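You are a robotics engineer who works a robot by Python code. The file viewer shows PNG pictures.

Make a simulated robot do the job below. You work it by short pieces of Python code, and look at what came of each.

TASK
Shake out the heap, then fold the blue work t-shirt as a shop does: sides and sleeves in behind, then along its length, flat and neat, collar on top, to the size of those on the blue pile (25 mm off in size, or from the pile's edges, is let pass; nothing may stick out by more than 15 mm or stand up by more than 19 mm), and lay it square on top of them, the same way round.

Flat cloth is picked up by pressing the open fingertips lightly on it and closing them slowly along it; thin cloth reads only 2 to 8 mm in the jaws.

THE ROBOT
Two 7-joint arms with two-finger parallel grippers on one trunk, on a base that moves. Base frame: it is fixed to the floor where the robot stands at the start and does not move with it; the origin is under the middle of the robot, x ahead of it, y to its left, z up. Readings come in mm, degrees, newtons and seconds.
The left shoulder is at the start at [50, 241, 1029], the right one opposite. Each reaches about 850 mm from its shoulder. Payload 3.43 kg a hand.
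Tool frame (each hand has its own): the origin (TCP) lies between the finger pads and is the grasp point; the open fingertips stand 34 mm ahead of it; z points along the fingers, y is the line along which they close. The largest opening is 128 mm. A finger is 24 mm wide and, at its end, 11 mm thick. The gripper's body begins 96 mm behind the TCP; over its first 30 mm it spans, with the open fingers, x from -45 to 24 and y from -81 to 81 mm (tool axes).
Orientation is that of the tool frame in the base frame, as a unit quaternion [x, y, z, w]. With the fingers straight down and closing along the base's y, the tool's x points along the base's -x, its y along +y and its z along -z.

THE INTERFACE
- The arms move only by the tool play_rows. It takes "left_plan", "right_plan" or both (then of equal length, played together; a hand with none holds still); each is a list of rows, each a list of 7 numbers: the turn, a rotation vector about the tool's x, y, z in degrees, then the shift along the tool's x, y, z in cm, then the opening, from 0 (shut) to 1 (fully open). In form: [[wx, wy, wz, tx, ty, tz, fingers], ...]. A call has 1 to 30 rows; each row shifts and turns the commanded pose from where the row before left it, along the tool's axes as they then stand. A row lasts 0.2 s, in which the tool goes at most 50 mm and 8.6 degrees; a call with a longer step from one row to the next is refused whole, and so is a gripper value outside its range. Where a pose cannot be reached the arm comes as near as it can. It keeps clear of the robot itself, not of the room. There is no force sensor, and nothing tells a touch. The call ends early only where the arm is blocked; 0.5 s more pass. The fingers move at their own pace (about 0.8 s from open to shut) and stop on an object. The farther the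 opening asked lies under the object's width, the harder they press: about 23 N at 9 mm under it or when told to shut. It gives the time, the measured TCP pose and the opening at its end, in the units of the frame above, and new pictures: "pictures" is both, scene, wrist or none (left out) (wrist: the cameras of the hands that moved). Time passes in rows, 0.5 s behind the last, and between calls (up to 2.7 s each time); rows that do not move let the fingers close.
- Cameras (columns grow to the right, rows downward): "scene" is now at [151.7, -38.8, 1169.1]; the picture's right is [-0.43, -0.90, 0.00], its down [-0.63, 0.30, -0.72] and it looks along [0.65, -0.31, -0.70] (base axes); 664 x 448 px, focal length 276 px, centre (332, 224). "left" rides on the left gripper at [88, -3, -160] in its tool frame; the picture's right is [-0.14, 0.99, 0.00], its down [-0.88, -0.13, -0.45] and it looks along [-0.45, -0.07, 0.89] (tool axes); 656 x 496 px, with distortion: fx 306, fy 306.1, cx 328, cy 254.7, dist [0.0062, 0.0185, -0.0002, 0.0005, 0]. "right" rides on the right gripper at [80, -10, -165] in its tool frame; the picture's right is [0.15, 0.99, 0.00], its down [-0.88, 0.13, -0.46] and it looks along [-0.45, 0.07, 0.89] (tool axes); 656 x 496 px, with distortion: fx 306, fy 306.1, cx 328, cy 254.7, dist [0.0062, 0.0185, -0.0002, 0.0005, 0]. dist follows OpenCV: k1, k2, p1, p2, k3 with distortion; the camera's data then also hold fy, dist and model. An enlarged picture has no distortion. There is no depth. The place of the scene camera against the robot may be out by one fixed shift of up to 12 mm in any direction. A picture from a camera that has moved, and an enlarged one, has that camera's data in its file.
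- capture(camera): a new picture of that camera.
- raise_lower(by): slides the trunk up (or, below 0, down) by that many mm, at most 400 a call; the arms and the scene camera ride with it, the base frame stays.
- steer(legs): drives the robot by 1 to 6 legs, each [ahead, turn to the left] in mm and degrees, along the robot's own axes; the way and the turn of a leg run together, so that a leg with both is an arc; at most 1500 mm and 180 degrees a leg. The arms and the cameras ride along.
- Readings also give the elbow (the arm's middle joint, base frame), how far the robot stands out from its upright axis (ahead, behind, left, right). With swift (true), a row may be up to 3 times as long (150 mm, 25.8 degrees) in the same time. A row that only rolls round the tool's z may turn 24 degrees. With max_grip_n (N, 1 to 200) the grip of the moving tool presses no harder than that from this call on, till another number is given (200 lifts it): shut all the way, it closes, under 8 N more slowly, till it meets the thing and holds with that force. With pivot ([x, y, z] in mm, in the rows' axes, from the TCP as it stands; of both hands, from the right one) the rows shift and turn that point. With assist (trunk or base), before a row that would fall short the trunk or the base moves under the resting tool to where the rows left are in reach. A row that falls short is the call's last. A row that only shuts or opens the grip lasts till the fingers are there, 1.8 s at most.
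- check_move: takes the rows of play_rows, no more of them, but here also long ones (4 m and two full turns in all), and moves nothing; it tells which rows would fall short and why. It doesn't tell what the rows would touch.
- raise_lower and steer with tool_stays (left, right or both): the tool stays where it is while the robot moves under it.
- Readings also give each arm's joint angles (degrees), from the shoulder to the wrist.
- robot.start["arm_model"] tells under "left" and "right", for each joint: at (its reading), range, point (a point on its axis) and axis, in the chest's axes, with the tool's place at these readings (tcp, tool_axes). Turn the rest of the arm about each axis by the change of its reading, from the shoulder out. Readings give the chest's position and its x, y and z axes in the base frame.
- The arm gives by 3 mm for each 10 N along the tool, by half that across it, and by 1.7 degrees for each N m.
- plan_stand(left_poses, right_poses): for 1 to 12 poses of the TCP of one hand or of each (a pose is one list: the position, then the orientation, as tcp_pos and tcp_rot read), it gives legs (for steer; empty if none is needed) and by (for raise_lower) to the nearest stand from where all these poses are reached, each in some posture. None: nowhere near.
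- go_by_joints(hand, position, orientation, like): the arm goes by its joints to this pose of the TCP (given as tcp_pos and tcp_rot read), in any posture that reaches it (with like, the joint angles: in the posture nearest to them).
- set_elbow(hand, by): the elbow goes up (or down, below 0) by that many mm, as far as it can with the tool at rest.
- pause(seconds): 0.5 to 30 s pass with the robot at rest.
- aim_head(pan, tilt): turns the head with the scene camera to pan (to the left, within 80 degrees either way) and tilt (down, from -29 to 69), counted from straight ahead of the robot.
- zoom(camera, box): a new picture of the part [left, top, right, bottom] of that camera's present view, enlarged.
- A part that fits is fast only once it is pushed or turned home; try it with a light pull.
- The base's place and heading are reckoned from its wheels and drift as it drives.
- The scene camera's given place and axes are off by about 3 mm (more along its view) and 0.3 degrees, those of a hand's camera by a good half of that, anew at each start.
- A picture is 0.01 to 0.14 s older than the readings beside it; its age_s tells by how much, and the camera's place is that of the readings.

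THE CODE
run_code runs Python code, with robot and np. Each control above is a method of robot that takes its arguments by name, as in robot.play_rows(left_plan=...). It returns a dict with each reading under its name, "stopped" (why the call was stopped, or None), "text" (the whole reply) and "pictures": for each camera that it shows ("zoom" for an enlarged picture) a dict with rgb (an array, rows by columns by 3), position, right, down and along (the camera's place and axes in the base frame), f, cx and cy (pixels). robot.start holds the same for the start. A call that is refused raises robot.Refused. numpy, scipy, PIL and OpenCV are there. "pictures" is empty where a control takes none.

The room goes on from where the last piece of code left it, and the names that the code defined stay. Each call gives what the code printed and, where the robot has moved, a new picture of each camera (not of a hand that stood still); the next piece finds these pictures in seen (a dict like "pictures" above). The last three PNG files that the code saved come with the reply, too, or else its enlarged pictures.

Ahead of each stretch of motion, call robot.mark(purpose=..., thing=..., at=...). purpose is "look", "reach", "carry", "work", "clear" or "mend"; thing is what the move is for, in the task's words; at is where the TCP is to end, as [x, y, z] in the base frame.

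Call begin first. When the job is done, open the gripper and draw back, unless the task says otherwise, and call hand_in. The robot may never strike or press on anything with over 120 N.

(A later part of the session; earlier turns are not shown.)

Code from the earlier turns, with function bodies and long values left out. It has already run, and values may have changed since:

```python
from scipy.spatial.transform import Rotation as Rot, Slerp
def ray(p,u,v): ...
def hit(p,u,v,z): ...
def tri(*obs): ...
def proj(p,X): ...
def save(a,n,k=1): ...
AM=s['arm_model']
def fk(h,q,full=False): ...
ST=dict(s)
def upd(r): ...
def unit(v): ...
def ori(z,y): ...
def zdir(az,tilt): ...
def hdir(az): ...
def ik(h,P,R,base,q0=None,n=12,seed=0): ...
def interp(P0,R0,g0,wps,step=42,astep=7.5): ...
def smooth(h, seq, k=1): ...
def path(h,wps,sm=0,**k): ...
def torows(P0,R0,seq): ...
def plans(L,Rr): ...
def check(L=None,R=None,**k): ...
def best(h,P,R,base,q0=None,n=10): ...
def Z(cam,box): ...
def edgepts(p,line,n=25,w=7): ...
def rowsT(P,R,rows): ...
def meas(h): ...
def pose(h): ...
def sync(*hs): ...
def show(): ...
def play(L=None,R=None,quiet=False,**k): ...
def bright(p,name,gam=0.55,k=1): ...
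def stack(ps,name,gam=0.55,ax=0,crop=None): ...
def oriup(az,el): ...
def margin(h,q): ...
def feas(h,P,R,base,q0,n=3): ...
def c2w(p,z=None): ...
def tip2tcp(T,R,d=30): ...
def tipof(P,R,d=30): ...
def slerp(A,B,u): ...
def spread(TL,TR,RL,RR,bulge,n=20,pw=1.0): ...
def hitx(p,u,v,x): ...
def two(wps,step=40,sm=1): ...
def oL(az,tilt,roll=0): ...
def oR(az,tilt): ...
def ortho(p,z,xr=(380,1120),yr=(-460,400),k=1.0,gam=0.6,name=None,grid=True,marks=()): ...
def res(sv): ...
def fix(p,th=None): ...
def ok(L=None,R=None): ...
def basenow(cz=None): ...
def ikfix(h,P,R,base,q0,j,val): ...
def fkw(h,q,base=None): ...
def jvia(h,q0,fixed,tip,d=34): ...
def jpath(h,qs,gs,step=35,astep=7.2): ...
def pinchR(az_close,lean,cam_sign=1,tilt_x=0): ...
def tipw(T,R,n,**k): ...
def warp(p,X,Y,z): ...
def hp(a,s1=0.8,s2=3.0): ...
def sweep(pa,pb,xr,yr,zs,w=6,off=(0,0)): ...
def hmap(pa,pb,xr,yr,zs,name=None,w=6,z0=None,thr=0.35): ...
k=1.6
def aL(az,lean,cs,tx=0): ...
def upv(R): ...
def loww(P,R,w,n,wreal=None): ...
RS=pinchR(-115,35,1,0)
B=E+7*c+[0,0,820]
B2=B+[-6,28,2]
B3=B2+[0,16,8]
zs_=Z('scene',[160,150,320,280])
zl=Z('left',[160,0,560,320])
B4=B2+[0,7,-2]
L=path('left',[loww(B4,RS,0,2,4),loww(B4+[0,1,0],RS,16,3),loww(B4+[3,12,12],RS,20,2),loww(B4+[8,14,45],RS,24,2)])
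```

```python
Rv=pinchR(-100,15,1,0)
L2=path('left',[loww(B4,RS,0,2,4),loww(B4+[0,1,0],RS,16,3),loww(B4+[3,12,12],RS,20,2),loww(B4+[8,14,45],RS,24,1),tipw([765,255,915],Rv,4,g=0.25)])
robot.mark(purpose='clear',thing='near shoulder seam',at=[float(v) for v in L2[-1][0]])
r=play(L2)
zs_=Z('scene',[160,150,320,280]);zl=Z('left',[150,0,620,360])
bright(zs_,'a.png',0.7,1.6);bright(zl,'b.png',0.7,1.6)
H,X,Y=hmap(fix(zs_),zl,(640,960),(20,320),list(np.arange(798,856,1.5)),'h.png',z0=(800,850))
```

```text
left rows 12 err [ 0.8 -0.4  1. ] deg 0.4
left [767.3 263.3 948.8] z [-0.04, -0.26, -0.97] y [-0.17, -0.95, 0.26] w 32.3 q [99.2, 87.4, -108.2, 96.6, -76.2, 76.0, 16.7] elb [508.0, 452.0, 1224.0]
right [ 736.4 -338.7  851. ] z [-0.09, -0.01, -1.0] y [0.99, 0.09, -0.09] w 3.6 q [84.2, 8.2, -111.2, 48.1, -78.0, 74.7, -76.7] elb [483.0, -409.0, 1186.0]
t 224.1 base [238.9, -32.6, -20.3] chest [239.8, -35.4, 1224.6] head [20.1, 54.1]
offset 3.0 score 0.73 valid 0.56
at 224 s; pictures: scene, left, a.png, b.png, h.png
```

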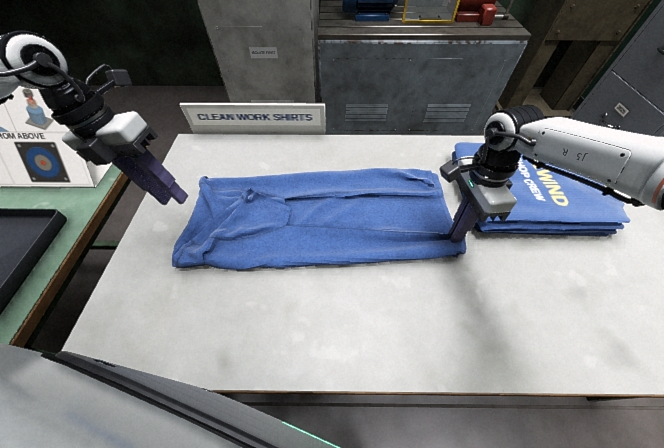

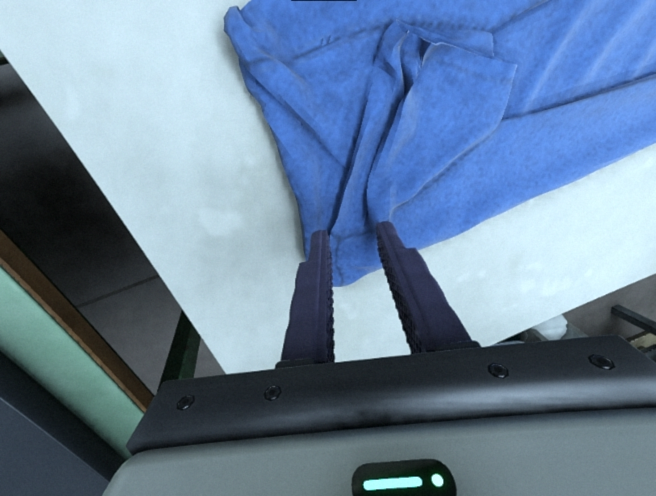

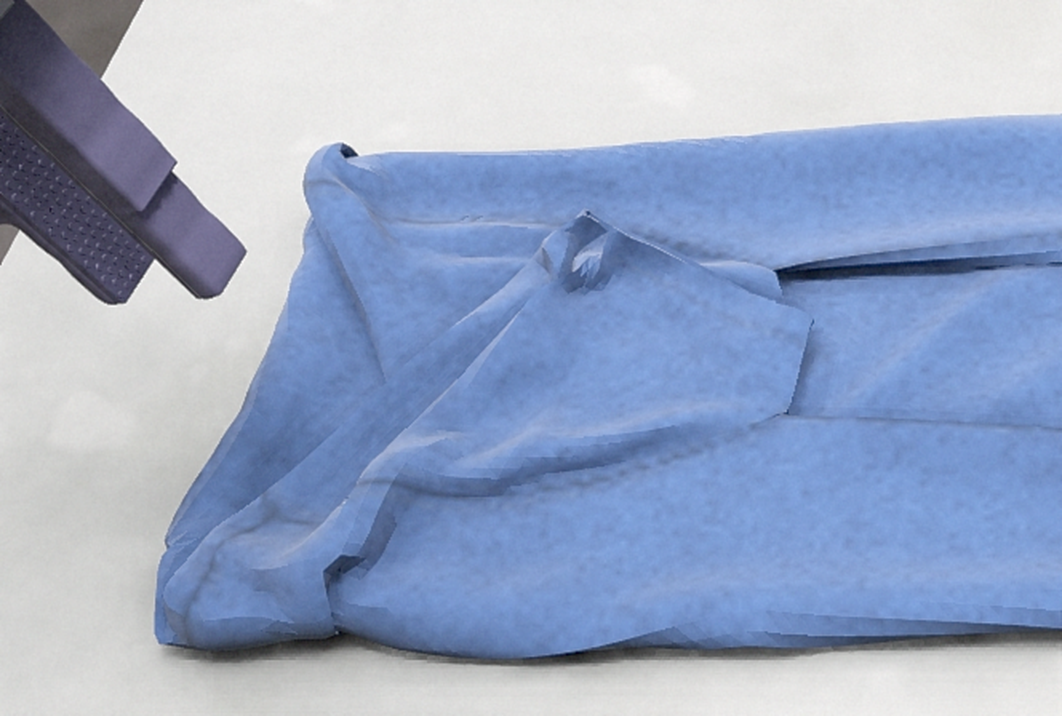

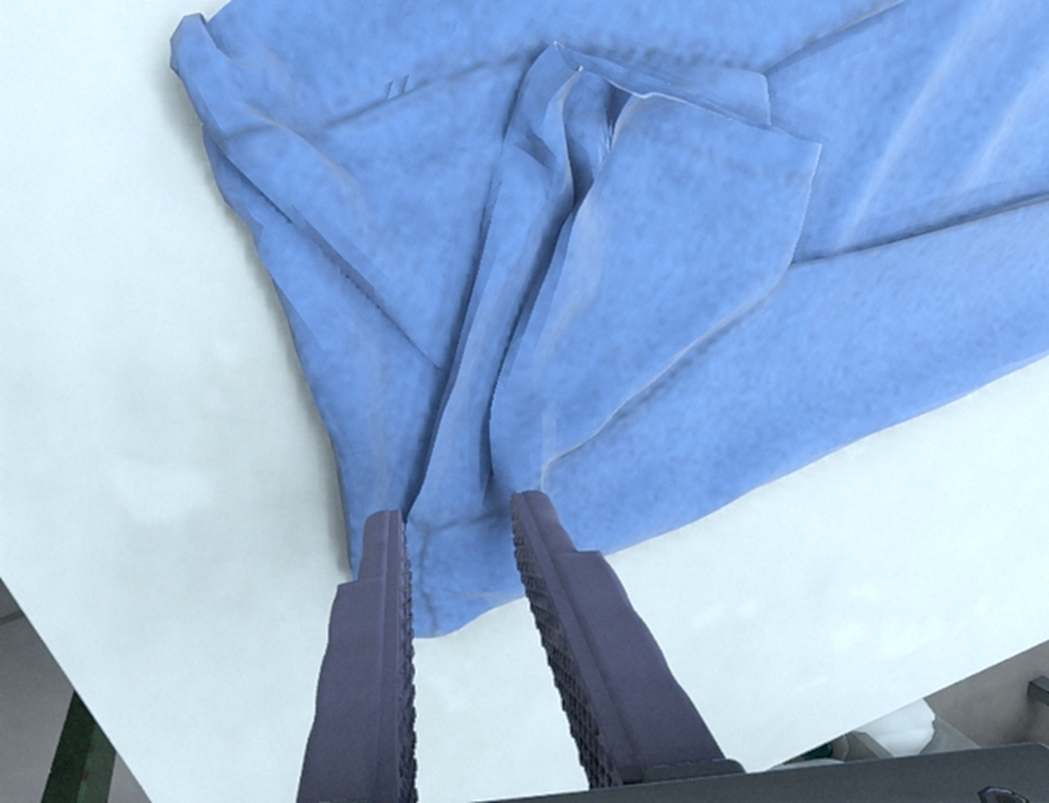

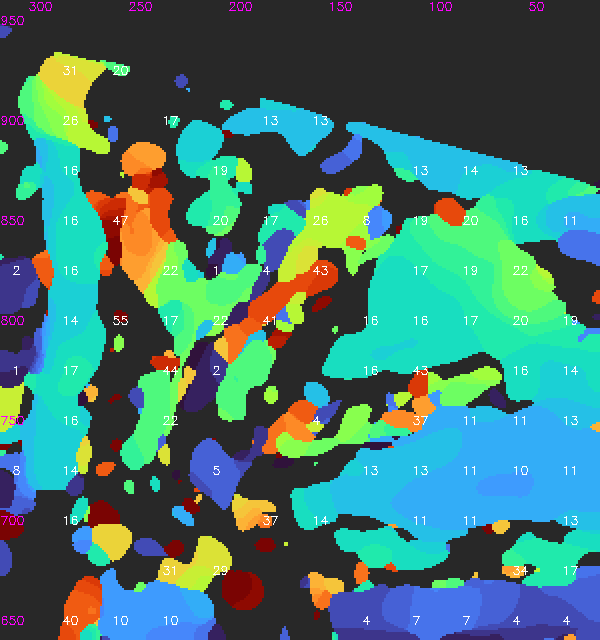

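```python
pa=fix(zs_);pb=zl
prs={'shoulder pt':((270,512),(428,542)),'sleeve tip':((587,212),(555,42)),'cuff low':((812,320),(821,145)),'armpit':((787,413),(790,263)),'cuff kink':((610,231),(640,95)),'tip edge':((535,256),(505,140)),'far cuff low':((777,270),(766,73))}
for n,(u,v) in prs.items():
    X_,e=tri((pa,u[0]/k,u[1]/k),(pb,v[0]/k,v[1]/k));print(n,X_.round(),e)
o=ortho(pb,822,(640,960),(0,320),3,name='a.png')
z2=Z('left',[330,0,480,130]);bright(z2,'b.png',0.7,1.4)
z3=Z('scene',[225,175,285,225]);bright(z3,'c.png',0.7,1.4)
```

```text
shoulder pt [720. 250. 822.] [0.6, 0.6]
sleeve tip [887. 149. 823.] [2.2, 2.2]
cuff low [821.  38. 823.] [1.6, 1.6]
armpit [776.  46. 813.] [1.1, 1.1]
cuff kink [861. 130. 840.] [3.3, 3.3]
tip edge [864. 171. 817.] [1.0, 1.0]
far cuff low [854.  58. 818.] [1.1, 1.1]
at 224 s; pictures: a.png, b.png, c.png
```

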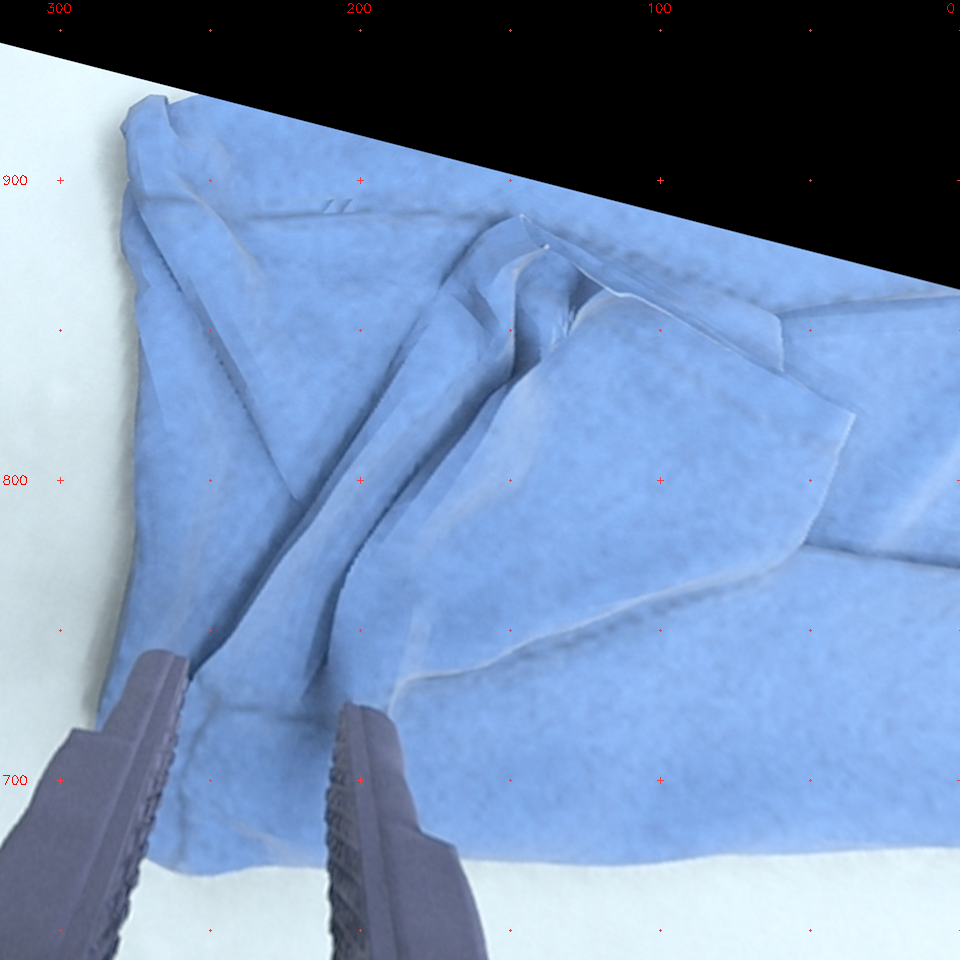

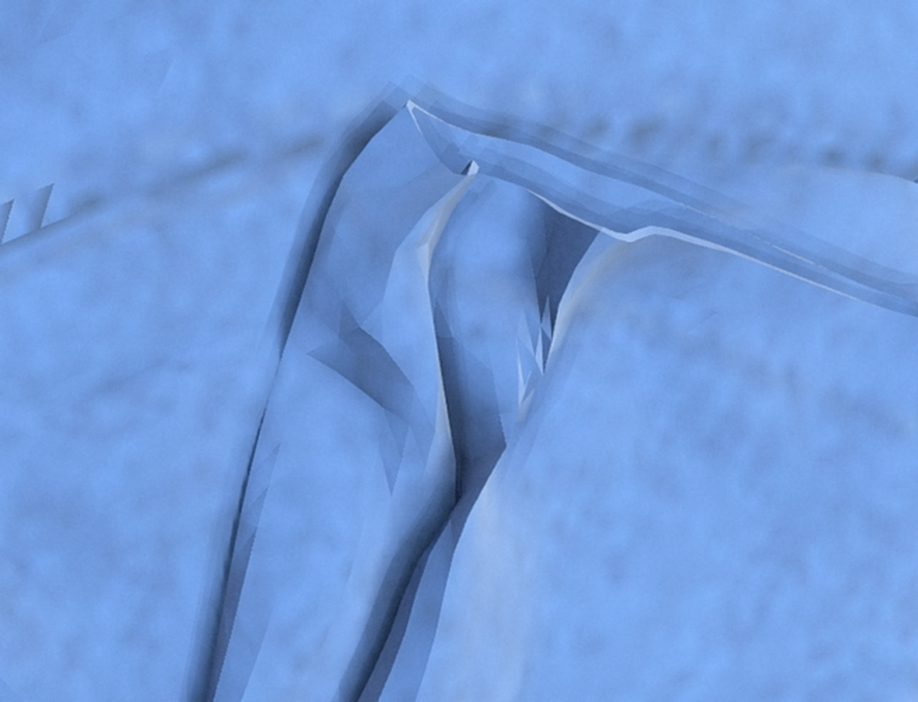

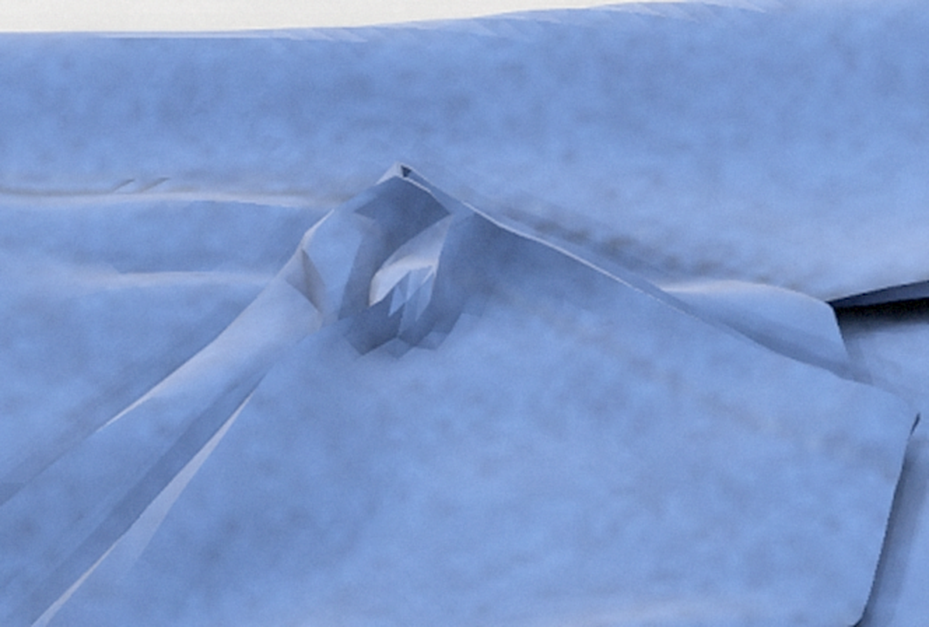

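```python
RT=pinchR(-118,20,1,0);c=hdir(-118);E=np.array([866,171,0.])
A=E-6*c+[0,0,817];B=E-1*c+[0,0,817.5]
wps=[loww(A+[-6,8,42],RT,34,4),loww(A+[0,0,10],RT,34,2),loww(A,RT,34,1),loww(A,RT,34,1),loww(B,RT,0,6,4),loww(B+[0,0,1],RT,0,2,4)]
C1=B+[10,18,12]
L=path('left',wps+[loww(C1,RT,0,4,4)])
print(ok(L))
robot.mark(purpose='reach',thing='near sleeve tip',at=[float(v) for v in L[-5][0]])
r=play(L[:-4],quiet=True);print(meas('left')[0],ST.keys() if False else '');show()
robot.mark(purpose='work',thing='near sleeve: pull it flat',at=[float(v) for v in L[-1][0]])
r=play(path('left',[loww(C1,RT,0,4,4)]))
zs_=Z('scene',[160,150,320,280]);zl=Z('left',[160,60,560,360])
bright(zs_,'a.png',0.7,1.6);bright(zl,'b.png',0.7,1.6)
```

```text
(True, 'every row is in reach')
[871.9 180.8 851.6] 
left [871.9 180.8 851.6] z [-0.16, -0.3, -0.94] y [-0.44, -0.83, 0.34] w 1.9 q [82.1, 52.0, -110.1, 52.2, -56.3, 70.9, -17.0] elb [641.0, 322.0, 1190.0]
right [ 736.4 -338.8  851. ] z [-0.09, -0.01, -1.0] y [0.99, 0.09, -0.09] w 3.6 q [84.4, 8.2, -111.7, 48.1, -77.6, 74.5, -76.8] elb [483.0, -409.0, 1187.0]
t 227.5 base [238.9, -32.6, -20.3] chest [239.8, -35.4, 1224.5] head [20.1, 54.1]
left rows 4 err [1.1 0.1 0.2] deg 0.1
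left [882.1 198.6 862.3] z [-0.16, -0.3, -0.94] y [-0.44, -0.83, 0.34] w 1.9 q [82.3, 51.4, -109.3, 47.1, -55.6, 74.2, -20.4] elb [642.0, 319.0, 1190.0]
right [ 736.4 -338.9  851. ] z [-0.09, -0.01, -1.0] y [0.99, 0.09, -0.09] w 3.6 q [84.4, 8.2, -111.7, 48.1, -77.6, 74.5, -76.7] elb [483.0, -409.0, 1187.0]
t 228.8 base [238.9, -32.6, -20.3] chest [239.8, -35.5, 1224.5] head [20.1, 54.1]
at 229 s; pictures: scene, left, a.png, b.png
```

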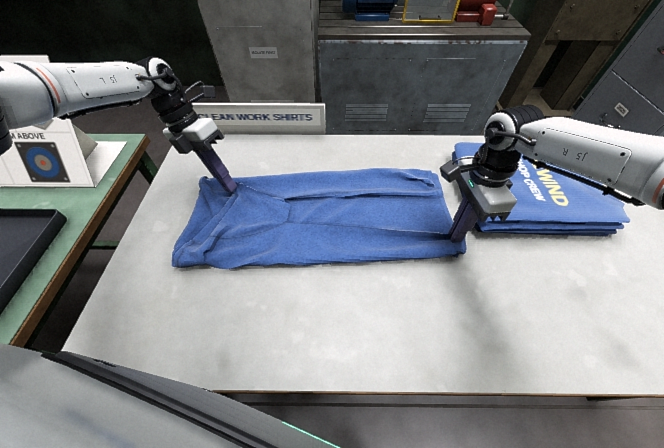

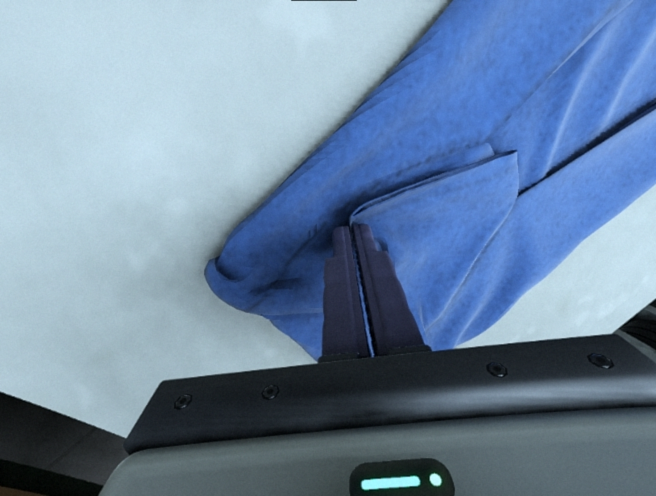

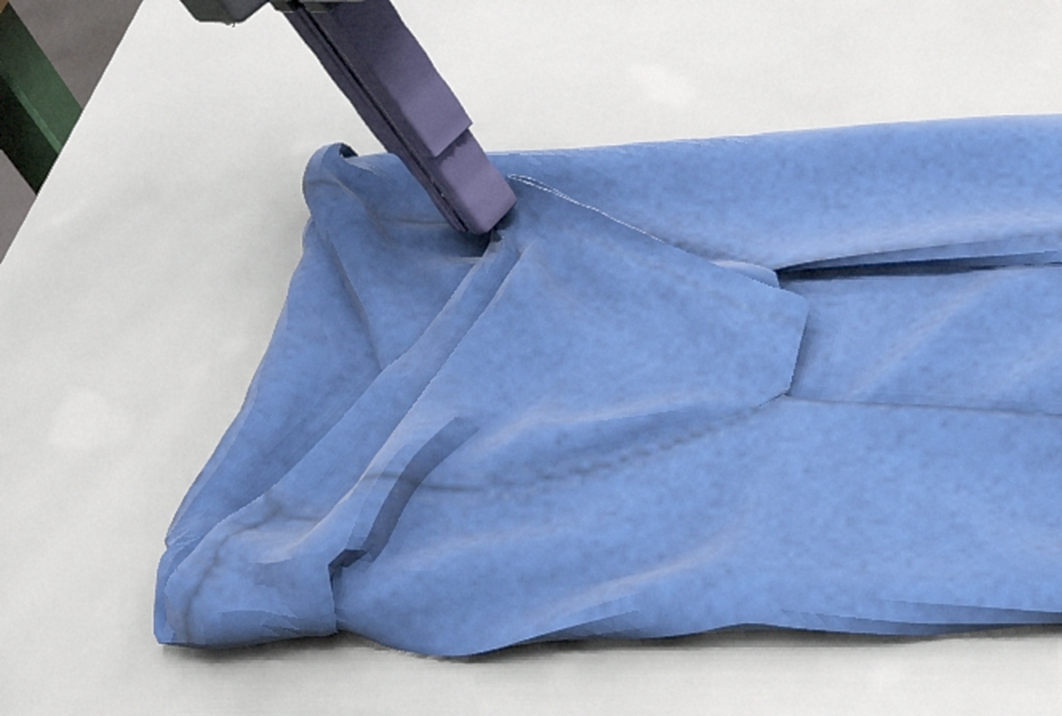

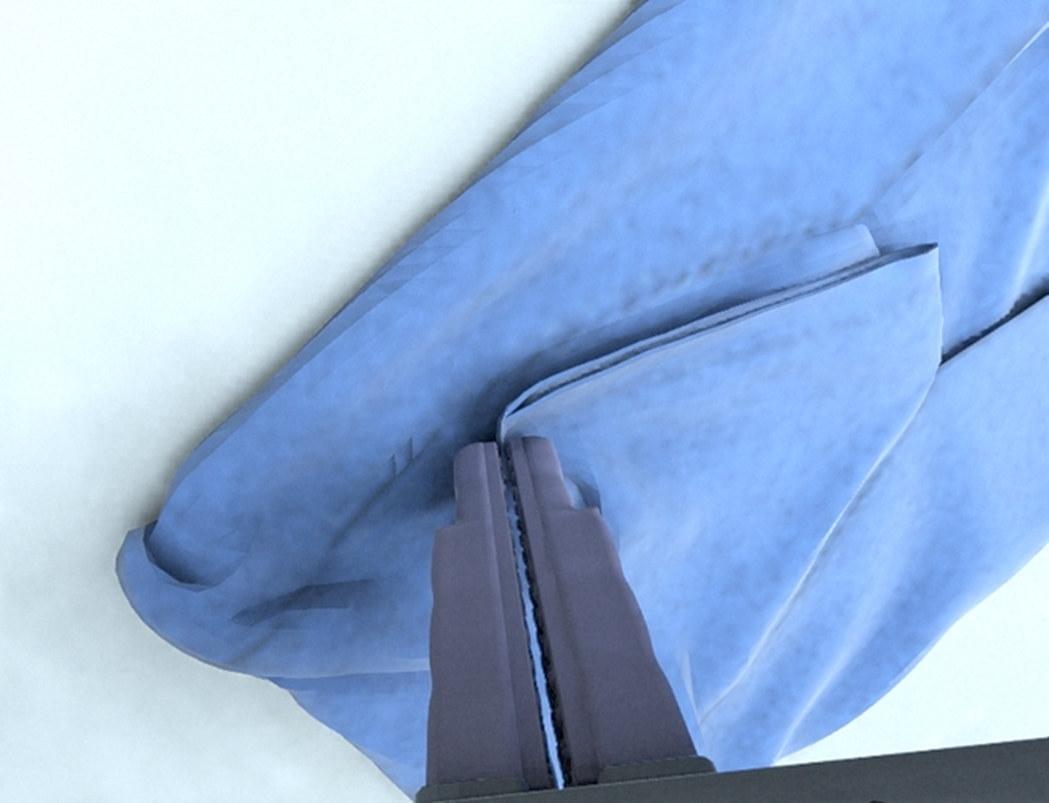

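```python
C2=B+[7,15,2]
RT2=pinchR(-100,22,1,0)
L=path('left',[loww(C2,RT,0,2,4),loww(C2+[1,2,0],RT,16,3),loww(C2+[6,12,14],RT,20,2),loww(C2+[0,12,45],RT,20,1)])
print(ok(L)[0])
robot.mark(purpose='clear',thing='near sleeve tip',at=[float(v) for v in L[-1][0]])
L=L+interp(L[-1][0],L[-1][1],L[-1][2],[loww([790,165,875],RT2,6,3),loww([728,150,862],RT2,0,2,2)])
print(ok(L)[0])
r=play(L)
zs_=Z('scene',[160,150,320,280]);zl=Z('left',[120,0,560,340])
bright(zs_,'a.png',0.7,1.6);bright(zl,'b.png',0.7,1.6)
```

```text
True
True
left rows 13 err [ 1.1 -0.2  0.3] deg 0.2
left [731.2 161.4 894.2] z [-0.06, -0.37, -0.93] y [-0.16, -0.91, 0.37] w 0.0 q [95.8, 81.1, -117.0, 106.1, -74.3, 57.6, 26.3] elb [537.0, 436.0, 1221.0]
right [ 736.4 -338.8  850.9] z [-0.09, -0.01, -1.0] y [0.99, 0.09, -0.09] w 3.6 q [84.5, 8.2, -111.7, 48.3, -77.6, 74.5, -76.7] elb [483.0, -410.0, 1186.0]
t 232.1 base [238.9, -32.6, -20.3] chest [239.9, -35.4, 1223.4] head [20.1, 54.1]
at 232 s; pictures: scene, left, a.png, b.png
```

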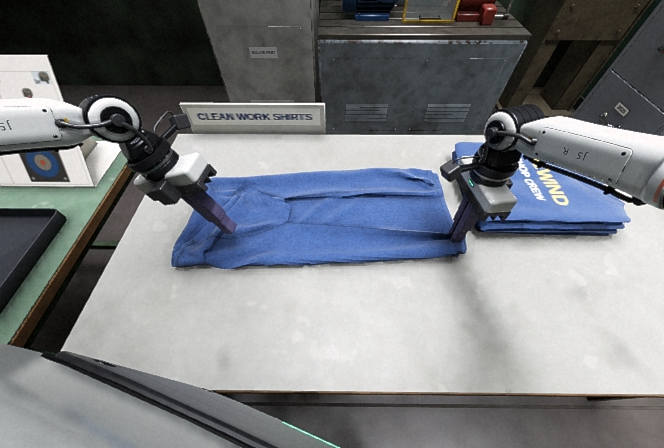

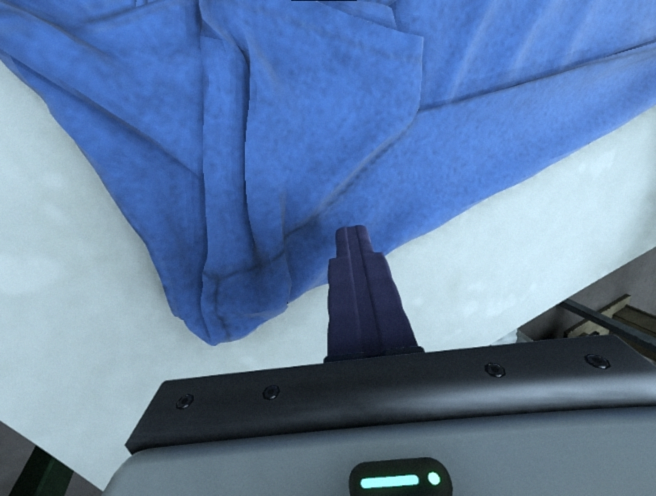

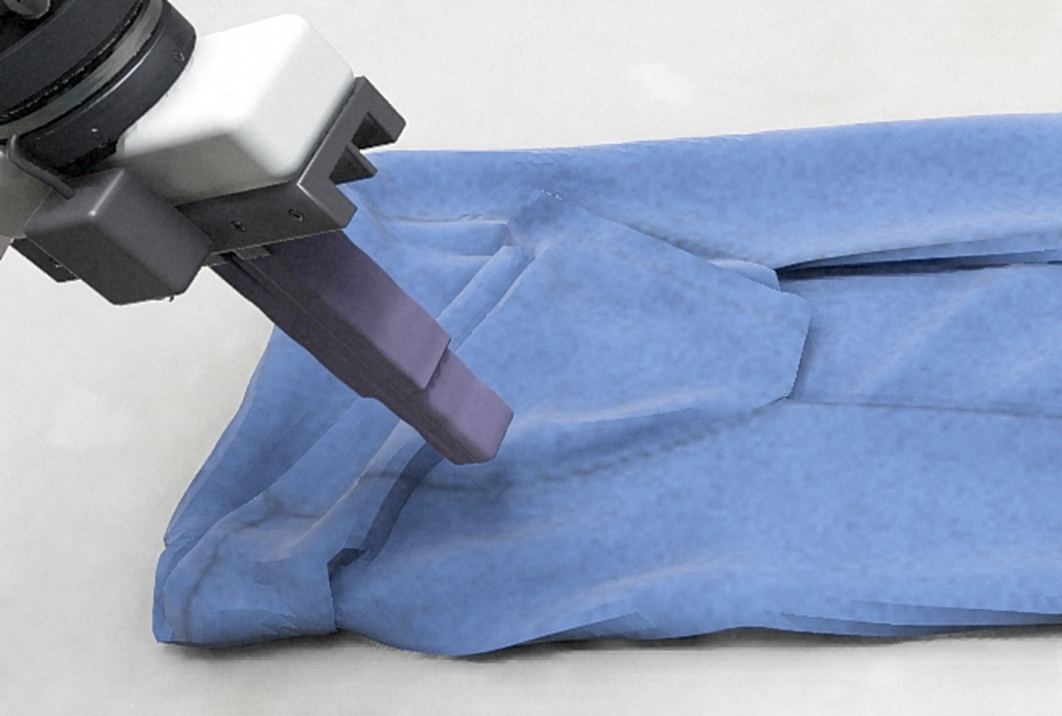

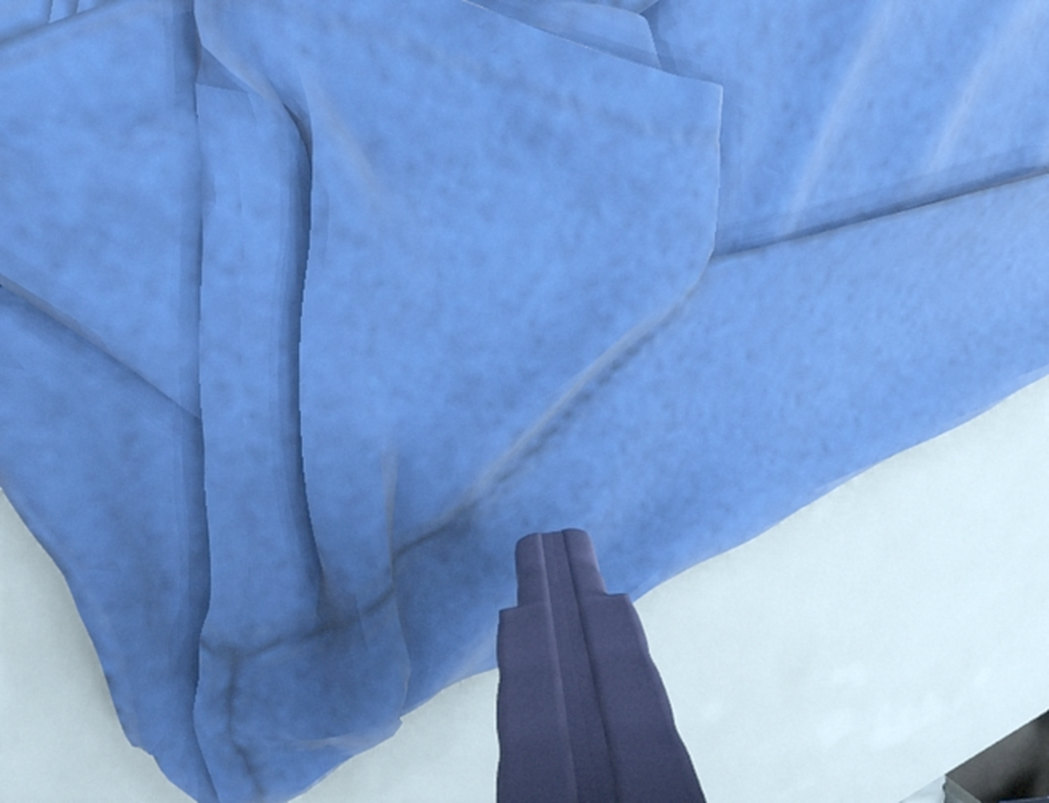

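```python
L=path('left',[loww([714,172,838],RT2,0,1),loww([712,182,821],RT2,0,2),loww([709,222,817],RT2,0,4),loww([706,254,817],RT2,0,4),loww([706,264,832],RT2,0,1),loww([722,262,875],RT2,0,2)],sm=0)
print(ok(L)[0])
robot.mark(purpose='work',thing='stroke the near shoulder flat',at=[float(v) for v in L[-4][0]])
r=play(L)
zs_=Z('scene',[160,150,320,280]);zl=Z('left',[200,0,640,340])
bright(zs_,'a.png',0.7,1.6);bright(zl,'b.png',0.7,1.6)
```

```text
True
left rows 14 err [1.4 0.4 0.7] deg 0.2
left [725.6 274.9 907.2] z [-0.06, -0.37, -0.93] y [-0.16, -0.91, 0.37] w 0.0 q [92.3, 94.2, -109.9, 98.9, -70.1, 68.2, 7.4] elb [474.0, 466.0, 1216.0]
right [ 736.5 -338.8  851. ] z [-0.09, -0.01, -1.0] y [0.99, 0.09, -0.09] w 3.6 q [84.5, 8.2, -111.7, 48.3, -77.5, 74.6, -76.7] elb [483.0, -410.0, 1187.0]
t 235.3 base [238.9, -32.6, -20.3] chest [239.9, -35.4, 1223.4] head [20.1, 54.1]
at 235 s; pictures: scene, left, a.png, b.png
```

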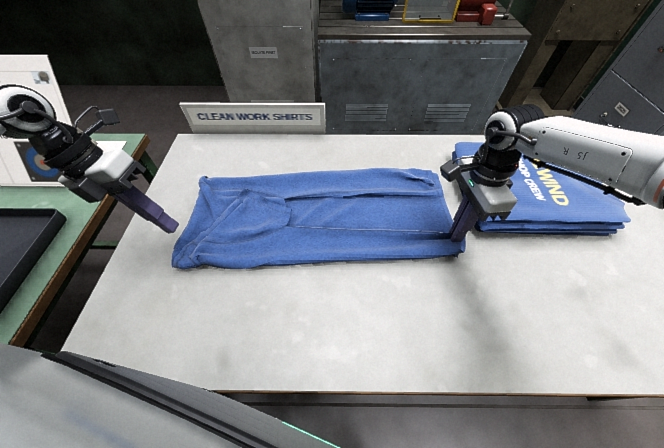

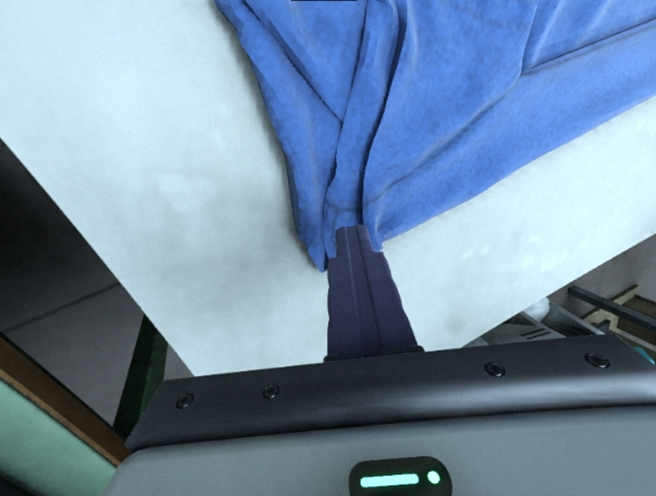

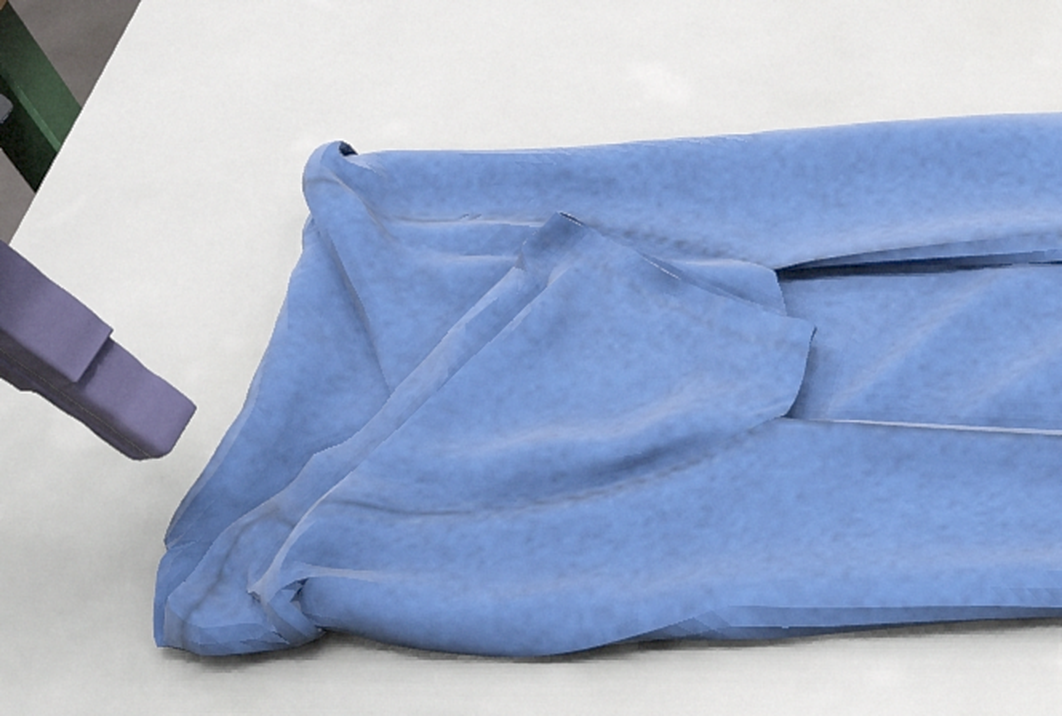

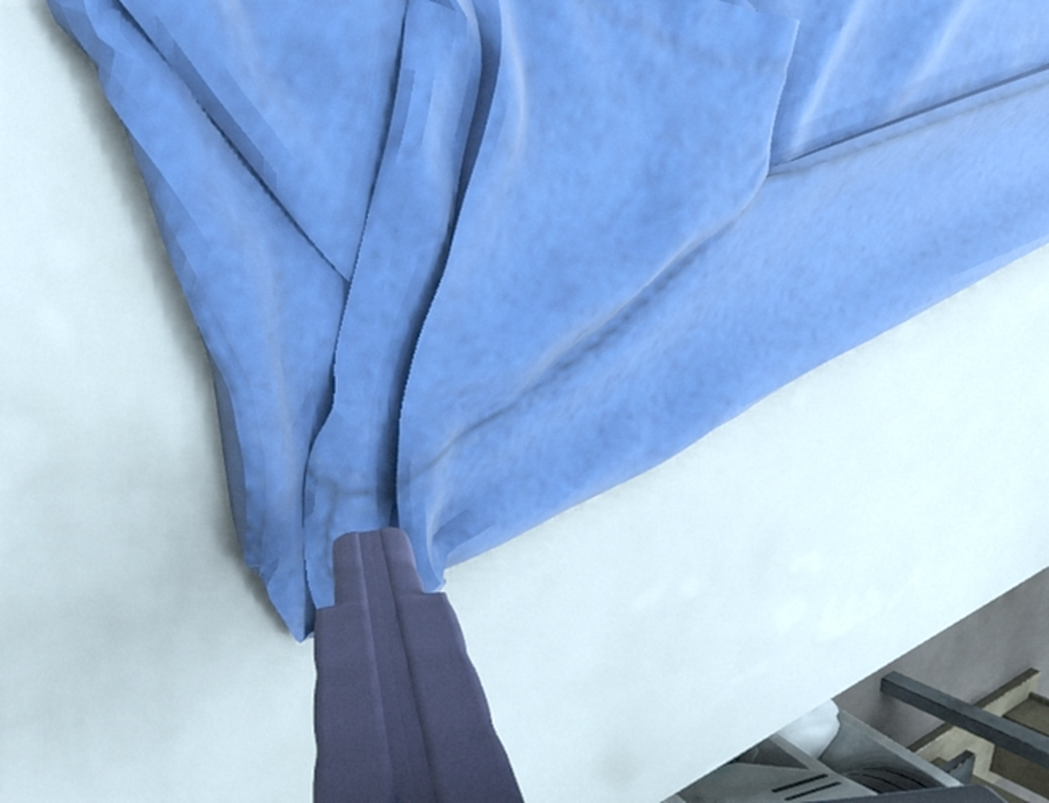

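```python
am=robot.start['arm_model']
for h in('left','right'): print(h,[ (j['range']) for j in am[h]['joints']] if 'joints' in am[h] else am[h].keys())
zA=Z('scene',[150,130,500,300]);o=ortho(fix(zA),812,(620,1060),(-460,340),1.5,name='a.png')
H,X,Y=hmap(fix(zs_),zl,(640,900),(20,320),list(np.arange(798,856,1.5)),'h.png',z0=(800,850))
```

```text
left dict_keys(['at', 'range', 'point', 'axis', 'slides', 'tcp', 'tool_axes'])
right dict_keys(['at', 'range', 'point', 'axis', 'slides', 'tcp', 'tool_axes'])
offset 4.5 score 0.71 valid 0.59
at 235 s; pictures: a.png, h.png
```

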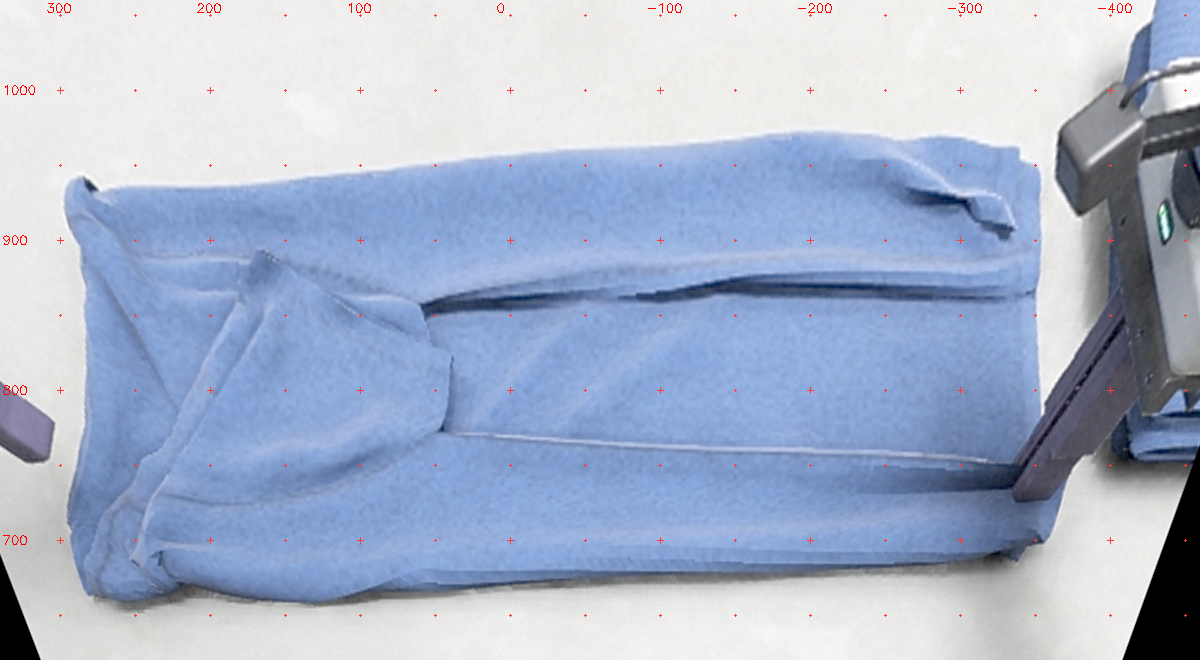

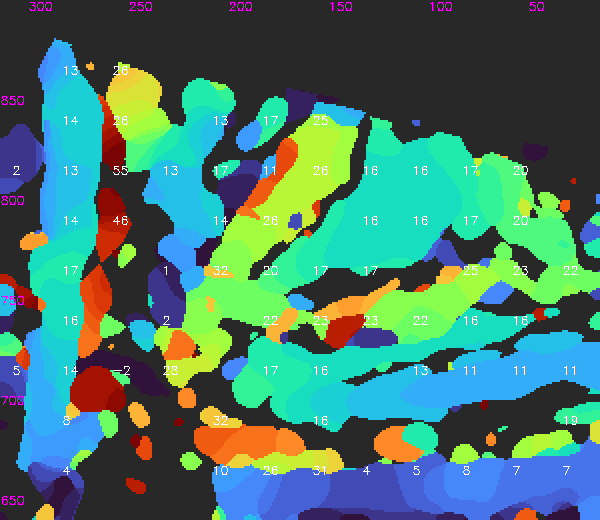

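```python
print(np.round(AM['left']['range']).tolist());print(np.round(AM['right']['range']).tolist());print(np.round(AM['left']['point']).tolist());print({k:v for k,v in ST.items() if 'stand' in k or 'out' in k or 'trunk' in k})
def dls(h,P,R,base,q0,it=60,mg=3):
    bx,by,th,cz=base;Rb=Rot.from_euler('z',th,degrees=True)
    Pc=Rb.inv().apply(np.array(P,float)-[bx,by,cz]);Rc=(Rb.inv()*R).as_matrix()
    rg=np.array(AM[h]['range'],float);q=np.array(q0,float)
    for i in range(it):
        p,o,pts,ax=fk(h,q,True)
        e=np.r_[Pc-p,Rot.from_matrix(Rc@o.T).as_rotvec()*300]
        if np.linalg.norm(e)<0.3: break
        J=np.r_[np.cross(ax,p-pts).T,ax.T*300]
        free=np.ones(7,bool)
        for _ in range(3):
            Jf=J*free;dq=np.degrees(Jf.T@np.linalg.solve(Jf@Jf.T+15**2*np.eye(6),e))
            bad=((q+dq<rg[:,0]+mg)&(dq<0)&(q<=rg[:,0]+mg+.01))|((q+dq>rg[:,1]-mg)&(dq>0)&(q>=rg[:,1]-mg-.01))
            if not (bad&free).any(): break
            free&=~bad
        m=np.abs(dq).max();dq*=min(1,12/m)
        q=np.clip(q+dq,rg[:,0]+mg,rg[:,1]-mg)
    return float(np.linalg.norm(e)),q
def HR(lam,tau,az=93.5): return pinchR(az,lam,-1,tau)
def wd(h,tip,R,base):
    bx,by,th,cz=base;s=Rot.from_euler('z',th,degrees=True).apply(AM[h]['point'][1])+[bx,by,cz]
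    return np.linalg.norm(np.array(tip)-R.apply([0,0,270])-s)
qL=np.array([92,94,-110,99,-70,68,7.]);qR=np.array([84,8,-111,48,-77,74,10.])
for cz in (1223,1120):
  for th in (-38,-42,-46,-50):
    b=(240,-35,th,cz)
    for tl,tr in((12,10),(18,15)):
        el,ql=dls('left',tip2tcp([920,-335,801],HR(6,tl),34),HR(6,tl),b,qL);er,qr=dls('right',tip2tcp([725,-338,801],HR(6,tr),34),HR(6,tr),b,qR)
        print(cz,th,tl,tr,'L %.0f %.0f'%(el,wd('left',[920,-335,801],HR(6,tl),b)),ql.round(),'R %.0f %.0f'%(er,wd('right',[725,-338,801],HR(6,tr),b)),qr.round())
```

```text
[[-66.0, 170.0], [-23.0, 147.0], [-147.0, 147.0], [2.0, 144.0], [-164.0, 164.0], [-115.0, 115.0], [-172.0, 172.0]]
[[-66.0, 170.0], [-23.0, 147.0], [-147.0, 147.0], [2.0, 144.0], [-164.0, 164.0], [-115.0, 115.0], [-172.0, 172.0]]
[[50.0, 177.0, 0.0], [50.0, 241.0, 0.0], [129.0, 259.0, 46.0], [314.0, 282.0, 159.0], [375.0, 221.0, 206.0], [474.0, 65.0, 293.0], [474.0, 65.0, 238.0]]
{'trunk travel left (down, up)': [-395.0, 6.0], 'stands out': [650.0, 280.0, 610.0, 340.0], "left joints allow a turn about the tool's z of": [180.0, -160.0], "right joints allow a turn about the tool's z of": [250.0, -90.0]}
1223 -38 12 10 L 56 676 [  76.   -7. -111.    5.  -85.   69.   57.] R 0 582 [  80.   -5. -108.   43.  -80.   60.    6.]
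1223 -38 18 15 L 42 661 [  78.   -4. -113.   17.  -93.   66.   68.] R 0 562 [  81.    0. -109.   54.  -84.   53.   12.]
1223 -42 12 10 L 42 660 [  76.   -3. -111.    5.  -84.   70.   57.] R 0 598 [  77.  -14. -106.   32.  -79.   63.   -1.]
1223 -42 18 15 L 28 645 [  78.    0. -113.   17.  -92.   67.   68.] R 0 578 [  79.   -7. -107.   46.  -82.   55.    7.]
1223 -46 12 10 L 28 643 [  76.    1. -111.    5.  -84.   70.   57.] R 7 614 [ 72. -20. -90.  24. -96.  67.  -5.]
1223 -46 18 15 L 15 628 [  75.   -2. -111.    5.  -90.   68.   60.] R 0 594 [  77.  -15. -106.   35.  -81.   57.   -0.]
1223 -50 12 10 L 13 627 [  75.    3. -110.    5.  -83.   71.   55.] R 24 629 [ 72. -20. -90.  30. -98.  66.  -3.]
1223 -50 18 15 L 1 612 [  75.    4. -110.    7.  -91.   69.   62.] R 7 609 [ 71. -20. -90.  29. -98.  62.  -4.]
1120 -38 12 10 L 41 660 [  86.   -7. -109.    6.  -85.   78.   56.] R 0 563 [  91.   -1. -104.   53.  -77.   68.   11.]
1120 -38 18 15 L 26 643 [  87.   -4. -109.   17.  -92.   76.   64.] R 0 541 [  91.    4. -105.   63.  -80.   61.   16.]
1120 -42 12 10 L 27 643 [  86.   -4. -109.    5.  -85.   80.   55.] R 0 580 [  89.   -8. -103.   45.  -76.   70.    6.]
1120 -42 18 15 L 34 626 [  86.   -2. -109.   13.  -92.   77.   62.] R 0 558 [  90.   -3. -104.   56.  -79.   63.   12.]
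1120 -46 12 10 L 12 626 [  85.   -2. -108.    5.  -85.   81.   53.] R 0 596 [  88.  -17. -102.   34.  -75.   72.   -0.]
1120 -46 18 15 L 0 609 [  87.    4. -109.   18.  -92.   78.   64.] R 0 574 [  89.  -10. -103.   48.  -78.   64.    7.]
1120 -50 12 10 L 0 609 [  88.   11. -109.   18.  -86.   81.   61.] R 12 611 [ 83. -20. -90.  33. -89.  75.  -1.]
1120 -50 18 15 L 0 592 [  90.   17. -109.   36.  -94.   79.   74.] R 0 590 [  87.  -18. -102.   38.  -77.   66.    1.]
at 235 s; pictures: none, as the robot has not moved
```

```python
def tst(b,tl,Rl,tr,Rr,ql=qL,qr=qR,tag=''):
    el,ql=dls('left',tip2tcp(tl,Rl,34),Rl,b,ql);er,qr=dls('right',tip2tcp(tr,Rr,34),Rr,b,qr)
    print(tag,b,'L %.0f %.0f'%(el,wd('left',tl,Rl,b)),ql.round().astype(int),'R %.0f %.0f'%(er,wd('right',tr,Rr,b)),qr.round().astype(int));return ql,qr
for cz in (1120,1060):
  for th in (-44,-47):
    tst((242,-37,th,cz),[912,-338,801],HR(4,18),[722,-342,801],HR(6,16),tag='hem')
for by in (-37,30,90):
  for th in (-5,5,12):
    for lam,tr in ((-10,25),(-25,25),(-25,38)):
        b=(242,by,th,1100)
        print(b,lam,tr,'L %.0f R %.0f'%(wd('left',[882,235,825],HR(-40,25),b),wd('right',[692,228,825],HR(lam,tr),b)))
```

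```text
hem (242, -37, -44, 1120) L 0 605 [  88    5 -108   25  -92   77   69] R 0 557 [  90   -4 -104   56  -80   62   11]
hem (242, -37, -47, 1120) L 0 592 [  90   14 -109   37  -94   77   75] R 0 569 [  89   -9 -103   50  -79   63    8]
hem (242, -37, -44, 1060) L 0 602 [  94    7 -107   28  -92   83   69] R 0 554 [  96   -3 -101   58  -77   67   12]
hem (242, -37, -47, 1060) L 0 589 [  95   15 -107   39  -93   83   74] R 0 566 [  95   -8 -100   52  -76   68    9]
(242, -37, -5, 1100) -10 25 L 491 R 625
(242, -37, -5, 1100) -25 25 L 491 R 679
(242, -37, -5, 1100) -25 38 L 491 R 645
(242, -37, 5, 1100) -10 25 L 526 R 598
(242, -37, 5, 1100) -25 25 L 526 R 653
(242, -37, 5, 1100) -25 38 L 526 R 622
(242, -37, 12, 1100) -10 25 L 554 R 577
(242, -37, 12, 1100) -25 25 L 554 R 633
(242, -37, 12, 1100) -25 38 L 554 R 603
(242, 30, -5, 1100) -10 25 L 470 R 568
(242, 30, -5, 1100) -25 25 L 470 R 620
(242, 30, -5, 1100) -25 38 L 470 R 585
(242, 30, 5, 1100) -10 25 L 508 R 539
(242, 30, 5, 1100) -25 25 L 508 R 592
(242, 30, 5, 1100) -25 38 L 508 R 560
(242, 30, 12, 1100) -10 25 L 536 R 517
(242, 30, 12, 1100) -25 25 L 536 R 571
(242, 30, 12, 1100) -25 38 L 536 R 540
(242, 90, -5, 1100) -10 25 L 458 R 518
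(242, 90, -5, 1100) -25 25 L 458 R 568
(242, 90, -5, 1100) -25 38 L 458 R 532
(242, 90, 5, 1100) -10 25 L 498 R 488
(242, 90, 5, 1100) -25 25 L 498 R 539
(242, 90, 5, 1100) -25 38 L 498 R 506
(242, 90, 12, 1100) -10 25 L 527 R 464
(242, 90, 12, 1100) -25 25 L 527 R 517
(242, 90, 12, 1100) -25 38 L 527 R 485
at 235 s; pictures: none, as the robot has not moved
```

```python
RhL=HR(7,15,91);RhR=HR(7,11,91)
P0,R0=pose('right');t0=tipof(P0,R0,34);print(t0)
Rw=[tipw(t0+[6,0,-1],R0,2,g=0),tipw(t0+[12,0,-1],R0,3,g=22/128),tipw(t0+[30,0,3],R0,2,g=26/128),tipw(t0+[38,0,30],R0,2,g=30/128),tipw([728,-338,885],RhR,13,g=42/128)]
Rp=path('right',Rw)
dth=-47-ST['robot x, y, heading'][2];Rz=Rot.from_euler('z',-dth,degrees=True);bc=np.array([*ST['robot x, y, heading'][:2],0])
tl=bc+Rz.apply(np.array([895,-290,905+110.])-bc);print(tl)
Lp=path('left',[tipw([760,240,930],RT2,3,g=0.05),tipw(tl,Rz*HR(2,20,91),len(Rp)-3,g=42/128)],sm=1)
print(ok(Lp,Rp))
```

```text
[ 733. -339.  817.]
[ 940.7   32.2 1015. ]
(True, 'every row is in reach')
at 235 s; pictures: scene
```

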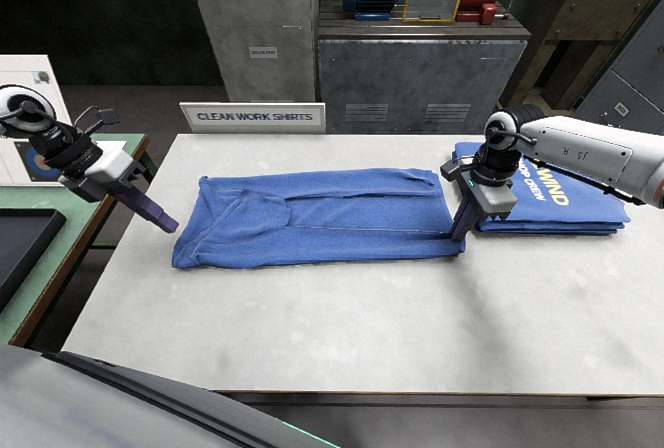

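```python
robot.mark(purpose='reach',thing='hem corners of the t-shirt',at=[728.,-338.,918.])
r=play(Lp,Rp)
r=upd(robot.steer(legs=[[0,round(dth,1)]],tool_stays='right'));print(r['stopped']);sync();show()
r=upd(robot.raise_lower(by=-110,tool_stays='right'));print(r['stopped']);sync();show()
r=upd(robot.aim_head(pan=38,tilt=50))
zr=Z('right',[120,0,560,340]);zl=Z('left',[120,0,620,380])
bright(zr,'a.png',0.7,1.5);bright(zl,'b.png',0.7,1.5)
```

```text
left rows 22 err [0.4 0.2 0.9] deg 0.3
right rows 22 err [ 0.7 -0.1  0.5] deg 0.1
left [ 931.3   26.1 1047.8] z [0.29, 0.19, -0.94] y [0.47, -0.88, -0.04] w 42.3 q [105.2, 30.1, -109.6, 66.9, -93.7, 84.1, 83.4] elb [671.0, 211.0, 1292.0]
right [ 722.3 -342.3  918.6] z [0.19, 0.12, -0.97] y [0.02, -0.99, -0.12] w 44.5 q [97.7, 27.2, -116.6, 81.2, -78.2, 55.6, 29.4] elb [425.0, -495.0, 1255.0]
t 240.7 base [238.9, -32.6, -20.3] chest [239.9, -35.5, 1225.3] head [20.1, 54.1]
None
left [ 901.2 -248.2 1047.6] z [0.34, 0.06, -0.94] y [0.08, -1.0, -0.03] w 42.3 q [106.1, 30.0, -111.1, 66.8, -92.4, 83.1, 82.9] elb [732.0, 24.0, 1294.0]
right [ 723.  -340.8  918.7] z [0.19, 0.12, -0.97] y [0.02, -0.99, -0.12] w 41.5 q [88.1, -11.3, -107.0, 41.1, -72.6, 66.1, 6.2] elb [385.0, -393.0, 1208.0]
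t 244.8 base [242.4, -35.1, -42.9] chest [239.8, -35.5, 1223.8] head [20.1, 54.1]
None
left [ 901.2 -248.3  937.9] z [0.34, 0.06, -0.94] y [0.08, -1.0, -0.03] w 42.3 q [105.9, 30.0, -110.9, 66.8, -92.5, 83.2, 83.0] elb [732.0, 24.0, 1184.0]
right [ 723.3 -341.2  919.6] z [0.19, 0.12, -0.97] y [0.02, -0.99, -0.12] w 41.5 q [99.1, -9.9, -102.1, 43.4, -68.5, 75.4, 7.9] elb [379.0, -397.0, 1158.0]
t 247.0 base [242.4, -35.1, -42.9] chest [239.9, -35.5, 1115.0] head [20.1, 54.1]
at 248 s; pictures: scene, right, left, a.png, b.png
```

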